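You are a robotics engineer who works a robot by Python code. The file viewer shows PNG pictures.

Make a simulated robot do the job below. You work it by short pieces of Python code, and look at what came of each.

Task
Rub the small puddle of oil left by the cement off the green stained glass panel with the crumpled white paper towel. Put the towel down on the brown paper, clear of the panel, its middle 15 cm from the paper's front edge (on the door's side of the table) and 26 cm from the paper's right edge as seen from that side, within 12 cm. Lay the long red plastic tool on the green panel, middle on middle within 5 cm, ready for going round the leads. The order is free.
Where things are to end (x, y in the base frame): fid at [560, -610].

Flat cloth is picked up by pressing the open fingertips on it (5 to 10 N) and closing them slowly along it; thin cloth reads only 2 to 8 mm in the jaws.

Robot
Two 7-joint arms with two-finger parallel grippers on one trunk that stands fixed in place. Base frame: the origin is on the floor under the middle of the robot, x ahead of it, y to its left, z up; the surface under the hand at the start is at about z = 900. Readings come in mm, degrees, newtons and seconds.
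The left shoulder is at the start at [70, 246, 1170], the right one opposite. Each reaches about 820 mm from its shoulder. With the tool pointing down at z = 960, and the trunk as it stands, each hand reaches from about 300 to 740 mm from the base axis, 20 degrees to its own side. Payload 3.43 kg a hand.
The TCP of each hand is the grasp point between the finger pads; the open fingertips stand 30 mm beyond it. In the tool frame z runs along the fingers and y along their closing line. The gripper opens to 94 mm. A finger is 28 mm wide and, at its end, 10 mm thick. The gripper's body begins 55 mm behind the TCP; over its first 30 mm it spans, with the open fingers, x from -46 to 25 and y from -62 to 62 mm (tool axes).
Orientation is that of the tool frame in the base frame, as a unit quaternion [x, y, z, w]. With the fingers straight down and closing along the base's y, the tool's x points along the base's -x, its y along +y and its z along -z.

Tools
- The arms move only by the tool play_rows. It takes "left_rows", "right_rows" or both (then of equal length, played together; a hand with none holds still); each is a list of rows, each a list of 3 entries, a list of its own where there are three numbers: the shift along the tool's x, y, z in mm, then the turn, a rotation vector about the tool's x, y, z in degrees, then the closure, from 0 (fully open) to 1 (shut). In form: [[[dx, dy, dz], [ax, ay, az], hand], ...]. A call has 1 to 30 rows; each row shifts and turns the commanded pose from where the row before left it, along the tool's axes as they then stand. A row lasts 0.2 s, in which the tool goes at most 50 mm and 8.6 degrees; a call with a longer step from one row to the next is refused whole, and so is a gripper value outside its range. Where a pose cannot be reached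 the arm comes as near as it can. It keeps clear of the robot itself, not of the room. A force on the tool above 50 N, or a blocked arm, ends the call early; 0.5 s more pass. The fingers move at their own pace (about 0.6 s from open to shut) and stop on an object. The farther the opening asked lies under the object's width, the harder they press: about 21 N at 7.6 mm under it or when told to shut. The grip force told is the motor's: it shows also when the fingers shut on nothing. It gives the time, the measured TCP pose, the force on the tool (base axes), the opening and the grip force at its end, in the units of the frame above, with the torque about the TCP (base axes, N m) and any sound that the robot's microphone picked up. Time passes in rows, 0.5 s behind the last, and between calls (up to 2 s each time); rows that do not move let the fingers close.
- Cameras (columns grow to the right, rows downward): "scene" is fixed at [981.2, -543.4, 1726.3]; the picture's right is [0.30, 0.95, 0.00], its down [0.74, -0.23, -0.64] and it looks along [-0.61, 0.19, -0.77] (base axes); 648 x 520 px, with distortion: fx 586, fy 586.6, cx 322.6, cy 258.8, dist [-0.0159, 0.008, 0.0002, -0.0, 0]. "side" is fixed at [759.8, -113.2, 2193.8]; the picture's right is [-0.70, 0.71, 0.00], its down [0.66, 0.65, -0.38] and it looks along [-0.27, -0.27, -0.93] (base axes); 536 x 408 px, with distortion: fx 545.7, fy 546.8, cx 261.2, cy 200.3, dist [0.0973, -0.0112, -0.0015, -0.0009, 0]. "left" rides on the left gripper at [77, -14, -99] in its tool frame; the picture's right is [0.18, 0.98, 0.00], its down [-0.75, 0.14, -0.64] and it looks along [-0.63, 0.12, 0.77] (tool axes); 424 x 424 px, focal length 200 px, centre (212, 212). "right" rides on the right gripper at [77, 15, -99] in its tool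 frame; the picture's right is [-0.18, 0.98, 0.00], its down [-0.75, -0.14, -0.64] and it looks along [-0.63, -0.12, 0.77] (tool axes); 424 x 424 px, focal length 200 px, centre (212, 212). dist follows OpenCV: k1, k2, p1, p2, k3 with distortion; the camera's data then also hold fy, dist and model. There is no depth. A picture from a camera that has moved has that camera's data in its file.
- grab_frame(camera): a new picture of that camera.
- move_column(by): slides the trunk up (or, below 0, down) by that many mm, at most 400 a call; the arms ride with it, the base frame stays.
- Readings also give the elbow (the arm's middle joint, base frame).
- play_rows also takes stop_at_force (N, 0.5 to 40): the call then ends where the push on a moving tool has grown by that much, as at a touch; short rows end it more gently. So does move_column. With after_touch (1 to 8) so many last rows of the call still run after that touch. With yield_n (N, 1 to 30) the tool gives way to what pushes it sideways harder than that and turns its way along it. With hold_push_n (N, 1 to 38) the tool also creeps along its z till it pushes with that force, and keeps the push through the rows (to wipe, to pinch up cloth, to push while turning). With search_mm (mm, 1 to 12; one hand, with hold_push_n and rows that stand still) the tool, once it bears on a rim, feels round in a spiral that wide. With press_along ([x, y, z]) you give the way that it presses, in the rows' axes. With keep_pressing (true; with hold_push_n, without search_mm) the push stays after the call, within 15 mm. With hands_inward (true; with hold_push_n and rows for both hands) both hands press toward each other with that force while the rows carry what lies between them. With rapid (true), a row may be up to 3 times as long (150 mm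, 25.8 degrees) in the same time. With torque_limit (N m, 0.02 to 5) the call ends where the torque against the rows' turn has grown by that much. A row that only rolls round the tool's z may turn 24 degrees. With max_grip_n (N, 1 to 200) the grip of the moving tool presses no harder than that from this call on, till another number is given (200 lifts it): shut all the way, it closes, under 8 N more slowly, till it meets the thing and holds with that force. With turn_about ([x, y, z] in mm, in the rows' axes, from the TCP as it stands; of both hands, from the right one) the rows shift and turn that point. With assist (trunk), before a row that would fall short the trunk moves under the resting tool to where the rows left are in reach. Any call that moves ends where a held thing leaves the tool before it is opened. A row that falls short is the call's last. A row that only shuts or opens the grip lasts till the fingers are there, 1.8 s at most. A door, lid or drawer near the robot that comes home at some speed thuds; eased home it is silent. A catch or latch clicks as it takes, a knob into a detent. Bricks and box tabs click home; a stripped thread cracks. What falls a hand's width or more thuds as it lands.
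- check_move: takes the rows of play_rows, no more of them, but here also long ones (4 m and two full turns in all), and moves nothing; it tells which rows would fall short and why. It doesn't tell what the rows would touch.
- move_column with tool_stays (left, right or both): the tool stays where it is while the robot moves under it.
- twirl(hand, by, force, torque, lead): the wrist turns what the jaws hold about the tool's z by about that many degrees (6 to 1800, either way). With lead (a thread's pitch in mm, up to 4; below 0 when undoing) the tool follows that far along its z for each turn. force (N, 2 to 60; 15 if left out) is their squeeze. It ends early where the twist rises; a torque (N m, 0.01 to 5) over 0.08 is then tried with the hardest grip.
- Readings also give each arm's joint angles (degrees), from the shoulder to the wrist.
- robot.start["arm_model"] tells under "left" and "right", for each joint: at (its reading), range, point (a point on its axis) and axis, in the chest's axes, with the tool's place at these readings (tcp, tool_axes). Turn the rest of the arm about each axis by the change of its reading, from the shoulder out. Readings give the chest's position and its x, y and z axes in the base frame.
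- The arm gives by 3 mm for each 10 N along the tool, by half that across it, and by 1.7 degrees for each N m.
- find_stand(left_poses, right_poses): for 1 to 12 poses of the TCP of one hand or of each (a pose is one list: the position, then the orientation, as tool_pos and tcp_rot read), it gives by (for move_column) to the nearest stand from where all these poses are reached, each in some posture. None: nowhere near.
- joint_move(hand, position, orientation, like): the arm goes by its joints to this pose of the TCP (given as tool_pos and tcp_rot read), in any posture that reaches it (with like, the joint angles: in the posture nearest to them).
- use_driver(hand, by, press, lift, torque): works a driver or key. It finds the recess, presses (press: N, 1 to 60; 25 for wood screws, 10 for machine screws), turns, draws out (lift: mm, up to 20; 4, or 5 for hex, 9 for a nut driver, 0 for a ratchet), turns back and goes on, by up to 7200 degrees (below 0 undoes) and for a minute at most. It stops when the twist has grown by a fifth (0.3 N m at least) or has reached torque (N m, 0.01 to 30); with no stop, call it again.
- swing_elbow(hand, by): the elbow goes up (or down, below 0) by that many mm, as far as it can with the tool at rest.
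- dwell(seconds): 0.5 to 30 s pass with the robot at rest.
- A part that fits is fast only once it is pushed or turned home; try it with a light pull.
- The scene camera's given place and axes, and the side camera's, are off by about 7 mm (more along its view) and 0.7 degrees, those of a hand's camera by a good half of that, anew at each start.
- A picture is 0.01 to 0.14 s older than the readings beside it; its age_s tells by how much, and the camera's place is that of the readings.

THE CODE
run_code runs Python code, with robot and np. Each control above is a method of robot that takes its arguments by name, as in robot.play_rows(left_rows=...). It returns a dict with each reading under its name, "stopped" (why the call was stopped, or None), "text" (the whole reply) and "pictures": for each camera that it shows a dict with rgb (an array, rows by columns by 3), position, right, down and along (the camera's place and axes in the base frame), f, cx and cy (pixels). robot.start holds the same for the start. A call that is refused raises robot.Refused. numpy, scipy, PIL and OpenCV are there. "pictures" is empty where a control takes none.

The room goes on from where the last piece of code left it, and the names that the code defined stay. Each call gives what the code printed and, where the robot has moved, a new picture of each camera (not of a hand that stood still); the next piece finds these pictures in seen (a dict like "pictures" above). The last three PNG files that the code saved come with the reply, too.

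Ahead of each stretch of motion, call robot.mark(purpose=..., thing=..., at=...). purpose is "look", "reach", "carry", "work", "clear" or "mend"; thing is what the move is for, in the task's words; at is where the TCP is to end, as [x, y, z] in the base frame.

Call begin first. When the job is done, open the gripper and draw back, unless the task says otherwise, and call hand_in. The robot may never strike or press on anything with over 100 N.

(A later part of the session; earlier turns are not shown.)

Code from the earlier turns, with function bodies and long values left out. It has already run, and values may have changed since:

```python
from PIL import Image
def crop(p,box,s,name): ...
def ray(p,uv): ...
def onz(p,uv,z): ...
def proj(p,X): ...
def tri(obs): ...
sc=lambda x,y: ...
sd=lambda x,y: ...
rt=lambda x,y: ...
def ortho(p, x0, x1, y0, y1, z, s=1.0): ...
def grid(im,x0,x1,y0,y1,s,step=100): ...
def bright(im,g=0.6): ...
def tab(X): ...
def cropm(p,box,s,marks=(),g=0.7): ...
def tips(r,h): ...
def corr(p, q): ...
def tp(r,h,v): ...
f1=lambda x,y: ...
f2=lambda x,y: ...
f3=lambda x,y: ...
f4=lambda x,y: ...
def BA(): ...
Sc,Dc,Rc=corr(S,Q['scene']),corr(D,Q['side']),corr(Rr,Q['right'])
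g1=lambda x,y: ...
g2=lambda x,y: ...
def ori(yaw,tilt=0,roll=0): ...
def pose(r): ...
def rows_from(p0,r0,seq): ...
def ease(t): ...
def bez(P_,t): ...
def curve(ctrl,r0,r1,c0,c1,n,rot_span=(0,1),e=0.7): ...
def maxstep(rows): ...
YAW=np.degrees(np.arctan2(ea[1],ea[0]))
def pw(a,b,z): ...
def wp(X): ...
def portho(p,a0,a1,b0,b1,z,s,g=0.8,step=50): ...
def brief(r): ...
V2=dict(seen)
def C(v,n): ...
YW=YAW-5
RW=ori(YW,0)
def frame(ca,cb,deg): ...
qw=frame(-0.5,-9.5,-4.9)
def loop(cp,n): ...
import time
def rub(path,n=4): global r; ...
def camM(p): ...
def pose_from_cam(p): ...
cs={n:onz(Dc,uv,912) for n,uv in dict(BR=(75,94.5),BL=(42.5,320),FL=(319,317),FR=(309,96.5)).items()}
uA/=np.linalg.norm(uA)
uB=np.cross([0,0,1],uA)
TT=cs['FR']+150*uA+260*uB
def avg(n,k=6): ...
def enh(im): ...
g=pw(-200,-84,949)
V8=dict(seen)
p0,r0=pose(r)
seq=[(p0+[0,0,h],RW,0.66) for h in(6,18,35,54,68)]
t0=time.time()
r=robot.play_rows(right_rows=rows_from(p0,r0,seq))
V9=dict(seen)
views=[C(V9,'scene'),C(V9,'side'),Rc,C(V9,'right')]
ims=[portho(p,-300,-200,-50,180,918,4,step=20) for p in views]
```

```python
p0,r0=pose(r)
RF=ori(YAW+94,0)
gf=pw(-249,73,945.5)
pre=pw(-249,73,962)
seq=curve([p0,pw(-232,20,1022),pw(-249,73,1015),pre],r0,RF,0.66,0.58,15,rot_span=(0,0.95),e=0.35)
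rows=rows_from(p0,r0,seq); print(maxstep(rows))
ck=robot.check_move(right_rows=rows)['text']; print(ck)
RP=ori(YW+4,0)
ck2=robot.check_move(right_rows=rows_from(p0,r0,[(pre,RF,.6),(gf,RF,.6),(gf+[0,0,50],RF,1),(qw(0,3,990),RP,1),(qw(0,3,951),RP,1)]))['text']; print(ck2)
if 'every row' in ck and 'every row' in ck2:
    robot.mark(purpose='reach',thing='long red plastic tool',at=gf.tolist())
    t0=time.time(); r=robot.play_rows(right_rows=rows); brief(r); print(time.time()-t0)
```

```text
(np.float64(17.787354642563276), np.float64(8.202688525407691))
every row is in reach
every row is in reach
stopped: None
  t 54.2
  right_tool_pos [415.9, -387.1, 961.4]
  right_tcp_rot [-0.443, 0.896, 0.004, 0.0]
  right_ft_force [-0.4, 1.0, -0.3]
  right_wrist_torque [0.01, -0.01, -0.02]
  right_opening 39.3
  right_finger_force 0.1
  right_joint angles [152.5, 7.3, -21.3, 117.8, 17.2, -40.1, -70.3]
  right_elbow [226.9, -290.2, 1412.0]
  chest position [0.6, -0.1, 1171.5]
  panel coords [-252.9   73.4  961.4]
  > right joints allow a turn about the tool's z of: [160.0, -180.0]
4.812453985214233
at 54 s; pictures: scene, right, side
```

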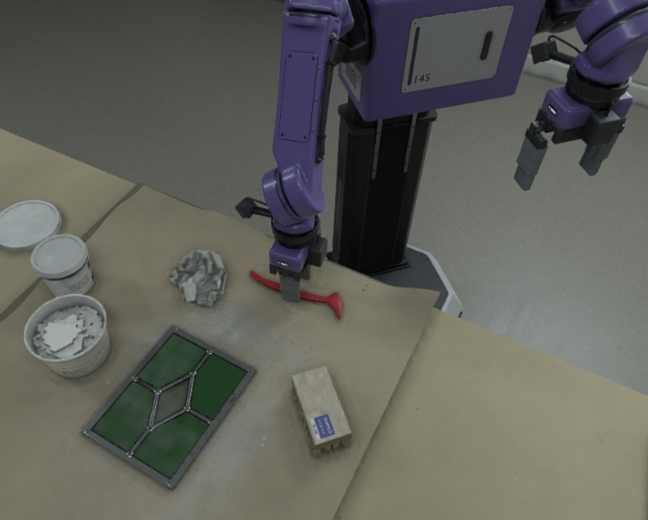

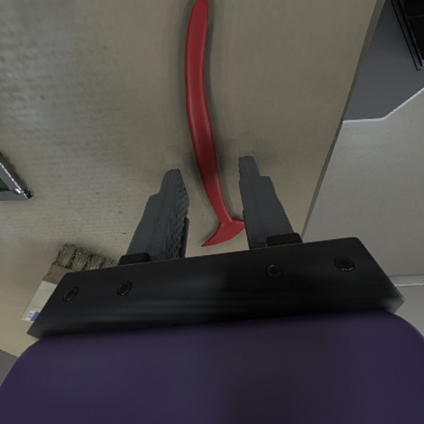

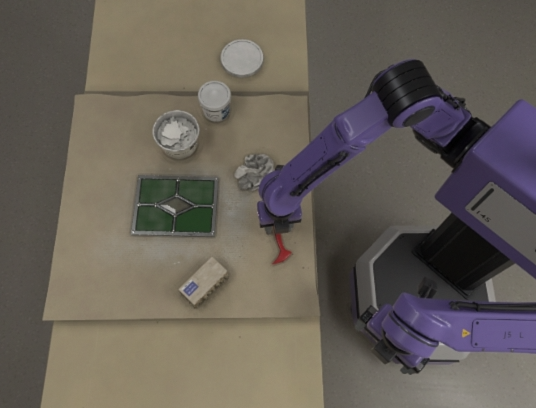

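```python
p0,r0=pose(r)
g=pw(-250,73,945)
seq=[(p0+(g-p0)*np.array([min(1,s*2),min(1,s*2),s]),r0,0.58) for s in np.linspace(0.2,1,5)]
r=robot.play_rows(right_rows=rows_from(p0,r0,seq),stop_at_force=4); brief(r)
if r['right_tool_pos'][2]<948.5:
    r=robot.play_rows(right_rows=[[[0,0,0],[0,0,0],c] for c in(0.75,0.9,1)]); brief(r)
```

```text
stopped: None
  t 55.7
  right_tool_pos [417.9, -392.4, 944.7]
  right_tcp_rot [-0.443, 0.896, 0.004, 0.0]
  right_ft_force [0.4, -0.5, 0.7]
  right_wrist_torque [0.01, 0.03, 0.0]
  right_opening 39.3
  right_finger_force 0.1
  right_joint angles [149.6, 8.7, -21.0, 116.7, 16.5, -37.7, -71.1]
  right_elbow [239.0, -299.5, 1403.3]
  chest position [0.7, -0.0, 1171.5]
  panel coords [-247.9   70.8  944.7]
  > right joints allow a turn about the tool's z of: [190.0, -170.0]
stopped: None
  t 56.8
  right_tool_pos [417.4, -392.6, 944.3]
  right_tcp_rot [-0.443, 0.896, 0.004, 0.0]
  right_ft_force [0.3, 0.5, 0.4]
  right_wrist_torque [-0.04, -0.03, 0.03]
  right_opening 14.3
  right_finger_force 18.6
  right_joint angles [149.6, 8.8, -21.0, 116.7, 16.5, -37.6, -71.2]
  right_elbow [235.5, -304.4, 1403.6]
  chest position [0.7, -0.1, 1171.5]
  panel coords [-248.2   70.3  944.3]
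  > right joints allow a turn about the tool's z of: [190.0, -170.0]
at 57 s; pictures: scene, right, side
```

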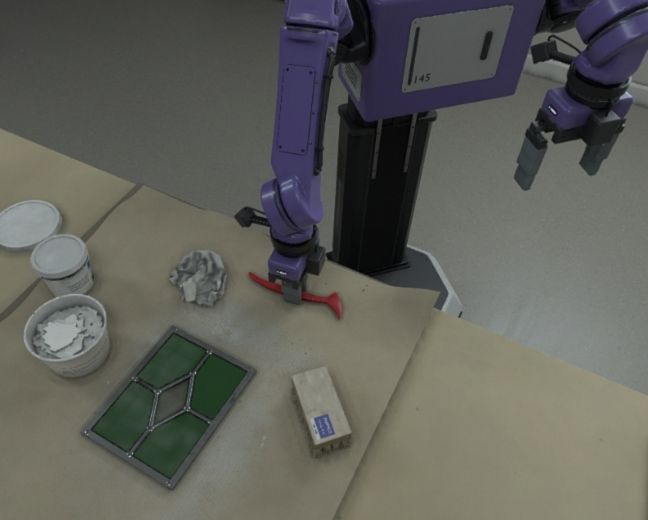

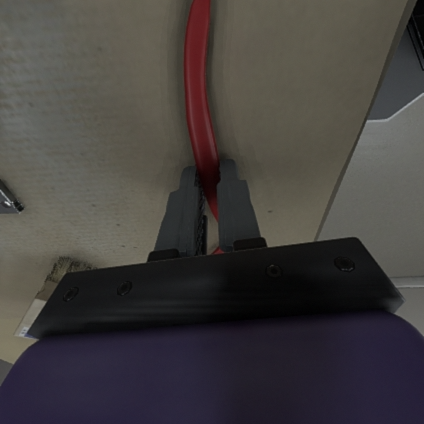

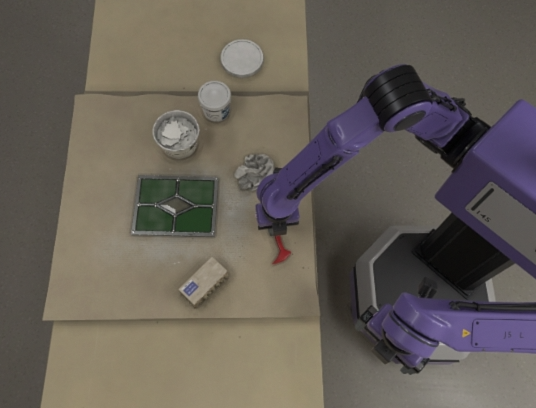

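```python
p0,r0=pose(r)
RP=ori(YW+6,0)
pre=qw(0,0,962)
seq=curve([p0,p0+[0,0,95],qw(-10,0,1030),pre],r0,RP,1,1,17,rot_span=(0.1,0.95),e=0.4)
rows=rows_from(p0,r0,seq); print(maxstep(rows),[round(s[0][2]) for s in seq])
ck=robot.check_move(right_rows=rows)['text']; print(ck)
if 'every row' in ck:
    robot.mark(purpose='carry',thing='long red plastic tool',at=qw(0,0,951).tolist())
    r=robot.play_rows(right_rows=rows); brief(r); print(pre)
```

```text
(np.float64(26.979973819131725), np.float64(7.727253016608728)) [955, 967, 978, 989, 998, 1006, 1011, 1014, 1014, 1012, 1008, 1002, 995, 987, 978, 970, 962]
every row is in reach
stopped: None
  t 60.7
  right_tool_pos [551.7, -615.1, 962.8]
  right_tcp_rot [0.344, 0.939, -0.004, -0.001]
  right_ft_force [0.1, -0.8, -0.1]
  right_wrist_torque [-0.02, -0.02, 0.0]
  right_opening 14.3
  right_finger_force 19.2
  right_joint angles [110.8, 27.6, -32.7, 40.3, 46.7, -83.9, 20.1]
  right_elbow [310.5, -394.7, 1236.1]
  chest position [0.9, -0.3, 1171.3]
  panel coords [ -0.2  -7.4 962.8]
  > right joints allow a turn about the tool's z of: [150.0, -200.0]
[ 550.1 -616.4  962. ]
at 61 s; pictures: scene, right, side
```

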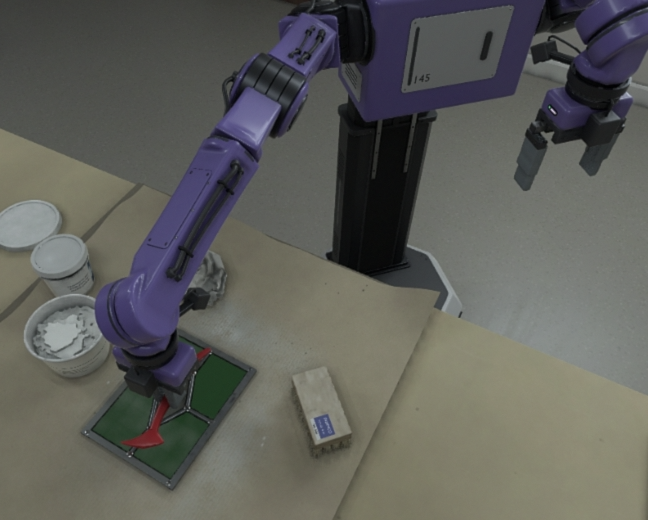

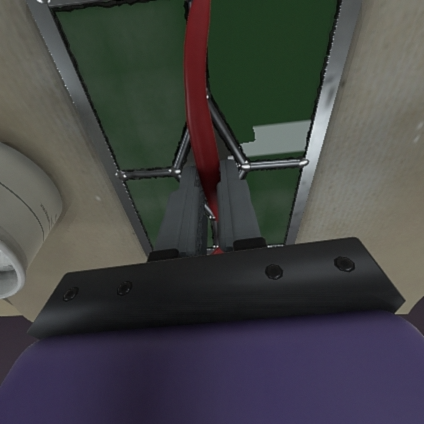

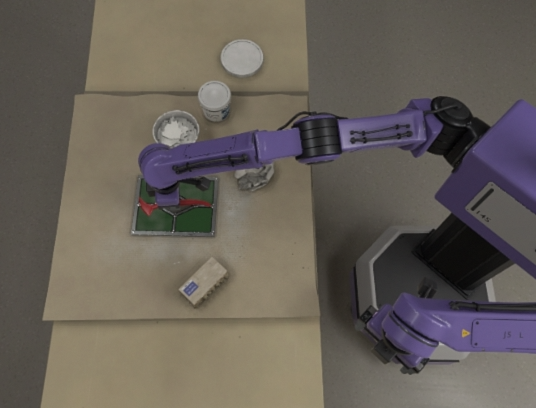

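```python
r=robot.play_rows(right_rows=[[[0,0,d],[0,0,0],1] for d in(4,3,2,1.5,1.5,1,1)],stop_at_force=3); brief(r)
```

```text
stopped: None
  t 62.4
  right_tool_pos [552.1, -615.3, 950.2]
  right_tcp_rot [0.344, 0.939, -0.005, 0.002]
  right_ft_force [-0.5, 1.0, 2.0]
  right_wrist_torque [-0.01, 0.01, -0.02]
  right_opening 14.3
  right_finger_force 19.0
  right_joint angles [109.4, 27.7, -32.1, 40.2, 46.6, -82.5, 19.4]
  right_elbow [312.9, -396.5, 1228.1]
  chest position [0.3, 0.2, 1171.3]
  panel coords [  0.3  -7.3 950.2]
  > right joints allow a turn about the tool's z of: [150.0, -200.0]
at 62 s; pictures: scene, right, side
```

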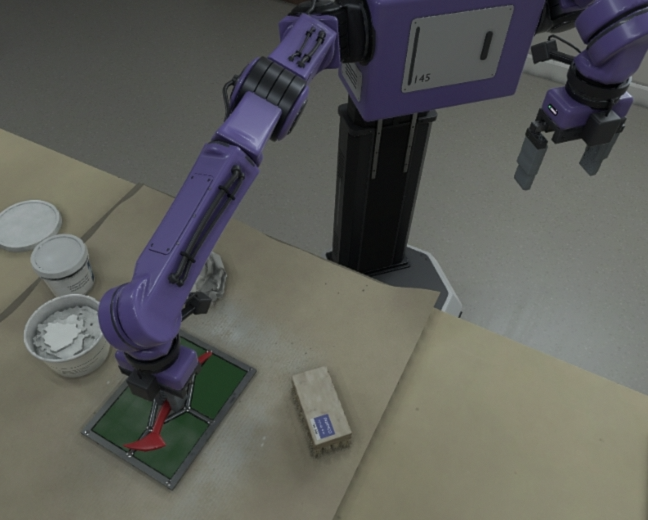

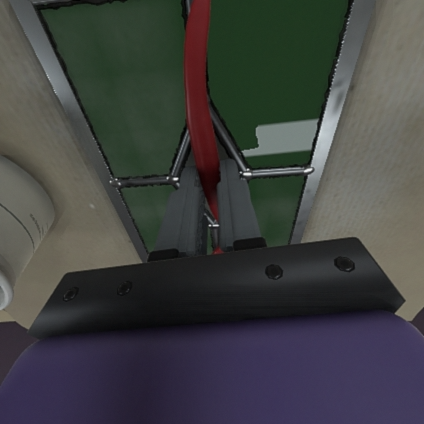

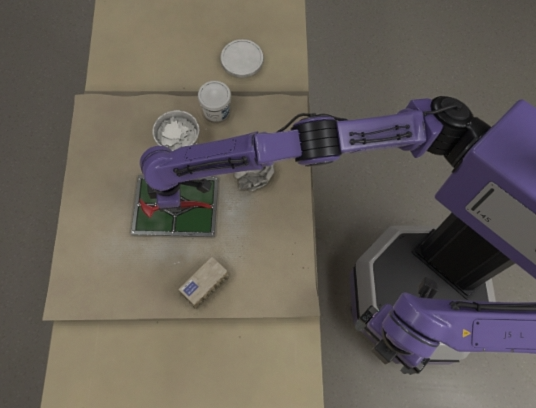

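```python
p0,r0=pose(r)
end=np.array([410,-490,1150.])
seq=[(p0,r0,0.86),(p0,r0,0.76),(p0,r0,0.76),(p0+[0,0,5],r0,0.76),(p0+[0,0,18],r0,0.76)]
seq+=curve([p0+[0,0,18],p0+[0,0,120],end],r0,r0,0.76,0,9,e=0.4)
seq[-1]=(seq[-1][0],seq[-1][1],0.0)
rows=rows_from(p0,r0,seq); print(maxstep(rows))
ck=robot.check_move(right_rows=rows)['text']; print(ck)
if 'every row' in ck:
    robot.mark(purpose='clear',thing='long red plastic tool',at=end.tolist())
    r=robot.play_rows(right_rows=rows); brief(r)
```

```text
(np.float64(39.97073657445431), np.float64(0.0))
every row is in reach
stopped: None
  t 66.0
  right_tool_pos [410.0, -488.8, 1150.3]
  right_tcp_rot [0.345, 0.939, -0.002, 0.002]
  right_ft_force [-0.4, 0.0, 0.9]
  right_wrist_torque [-0.02, -0.03, 0.0]
  right_opening 93.9
  right_finger_force 0.0
  right_joint angles [158.2, -4.3, -46.1, 99.4, 43.1, -81.6, 13.2]
  right_elbow [195.1, -244.9, 1431.7]
  chest position [0.1, 0.3, 1171.3]
  panel coords [-190.    -6.7 1150.3]
  > right joints allow a turn about the tool's z of: [170.0, -200.0]
at 66 s; pictures: scene, right, side
```

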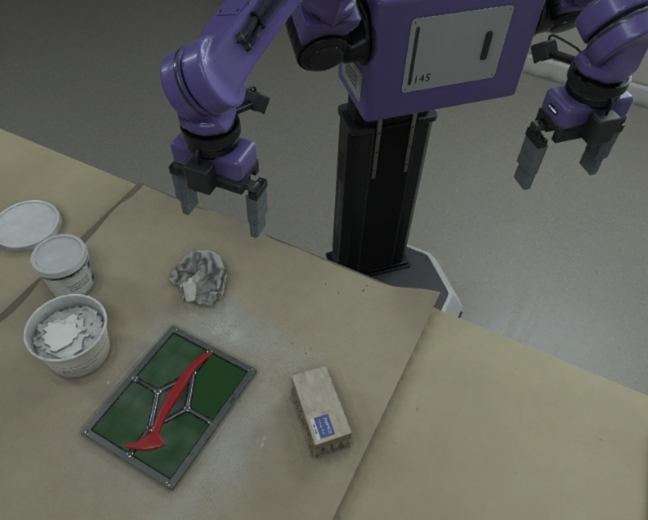

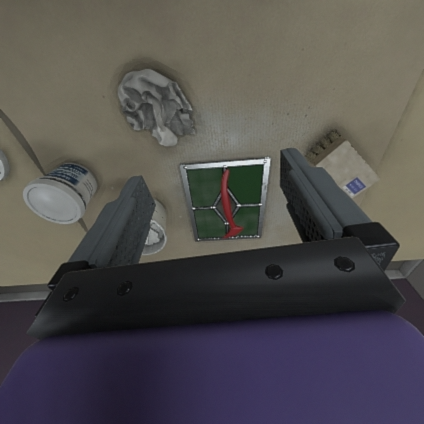

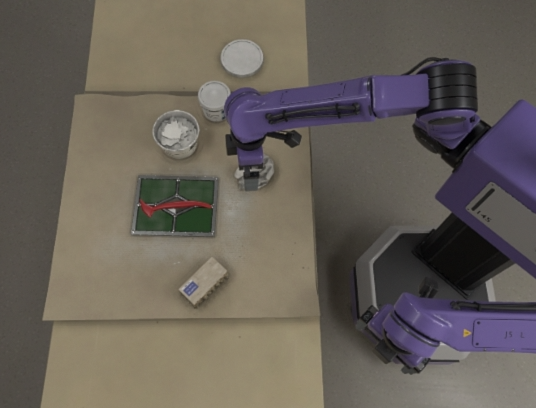

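```python
VA=dict(seen)
for n in('scene','side'):
    im=portho(C(VA,n),-130,130,-110,100,924,2,g=1,step=0).astype(float)
    m=(im[...,0]>1.6*im[...,1])&(im[...,0]>40); ii,jj=np.nonzero(m); aa=130-ii/2; bb=100-jj/2
    mid=pw((aa.min()+aa.max())/2,(bb.min()+bb.max())/2,924)
    print(n,'fid mid',mid,'to panel mid',np.linalg.norm((mid-qw(0,0,924))[:2]).round(1),'to given',np.linalg.norm(mid[:2]-[560,-610]).round(1))
tw,_=tri([(C(VA,'scene'),(199,277)),(C(VA,'right'),(156,105)),(C(VA,'side'),(254,172))])
print('towel',tw,'from front',((tw-cs['FR'])@uA).round(),'from right',((tw-cs['FR'])@uB).round(),'off',np.linalg.norm((tw-TT)[:2]).round())
Image.fromarray(cropm(VA['right'],(105,55,295,250),6)).save('a.png')
Image.fromarray(cropm(V2['scene'],(240,0,360,45),10,g=.6)).save('b.png')
```

```text
scene fid mid [ 552.8 -611.1  924. ] to panel mid 5.9 to given 7.3
side fid mid [ 554.  -613.5  924. ] to panel mid 4.9 to given 7.0
towel [ 345.7 -538.1  924.9] from front 148.0 from right 231.0 off 29.0
at 66 s; pictures: a.png, b.png
```

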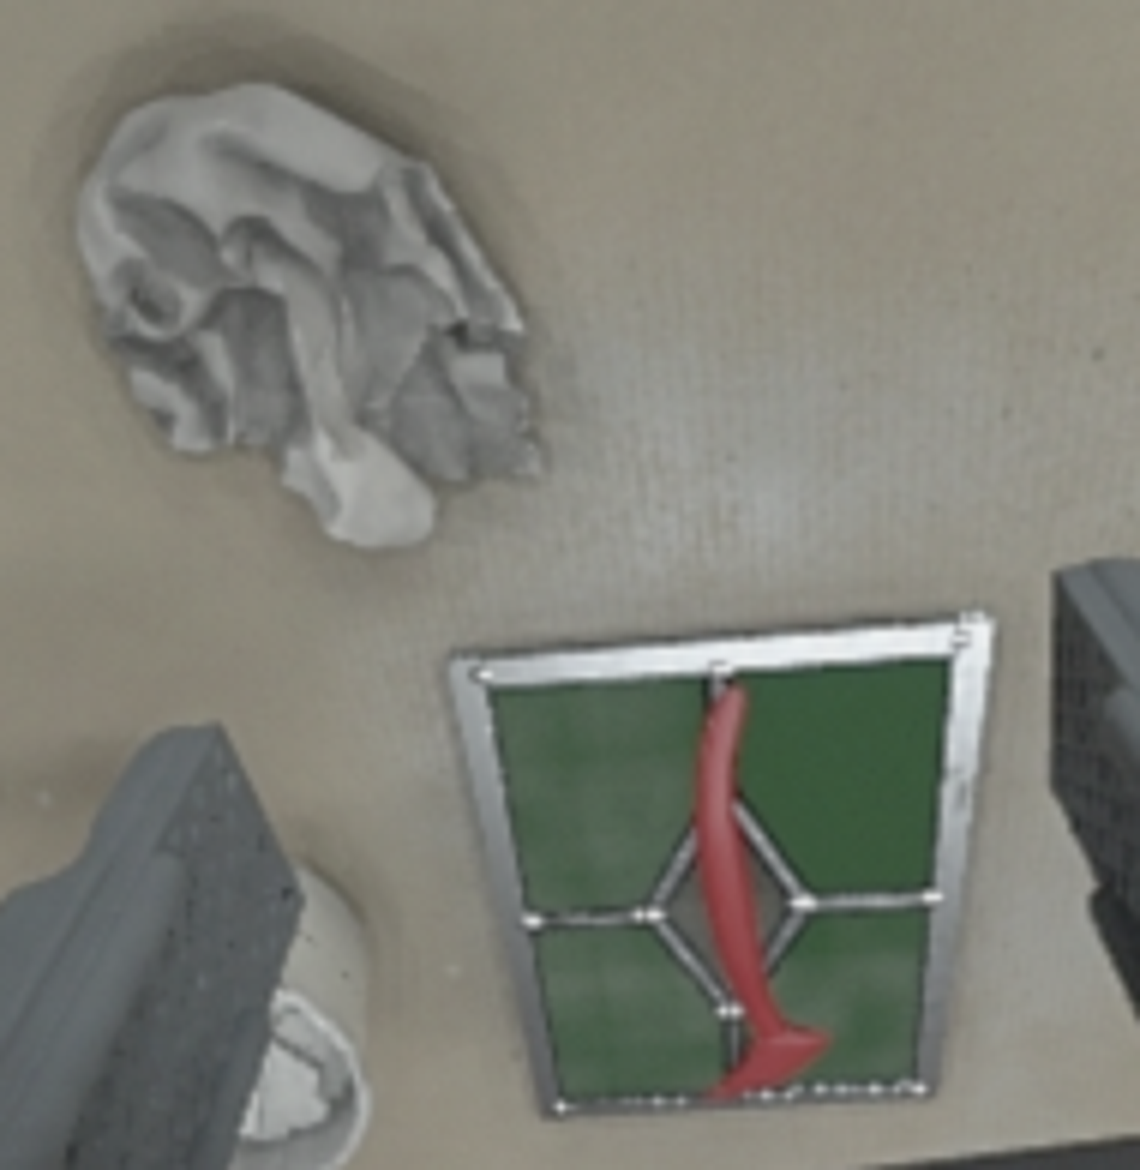

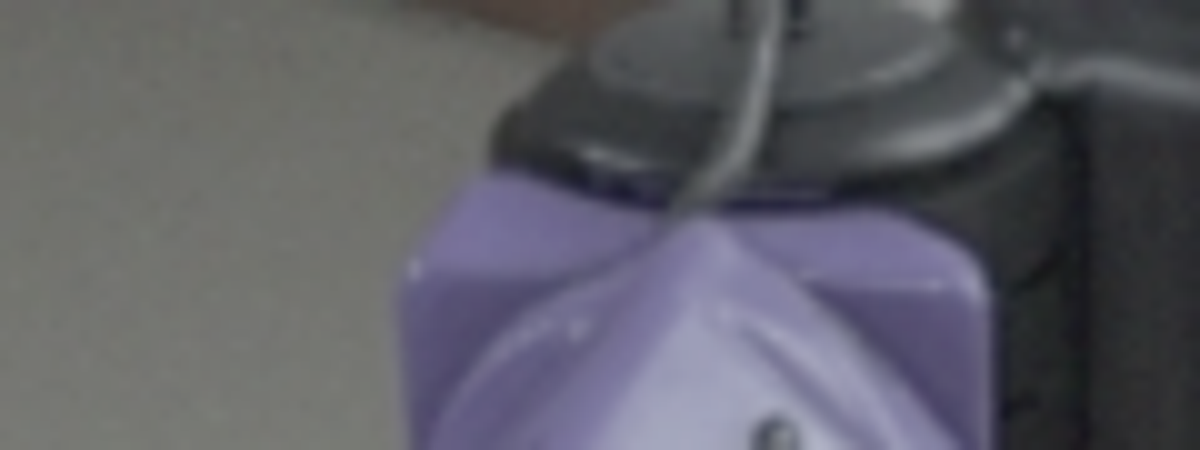

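Request:
hand_in()

```text
Handed in.
```

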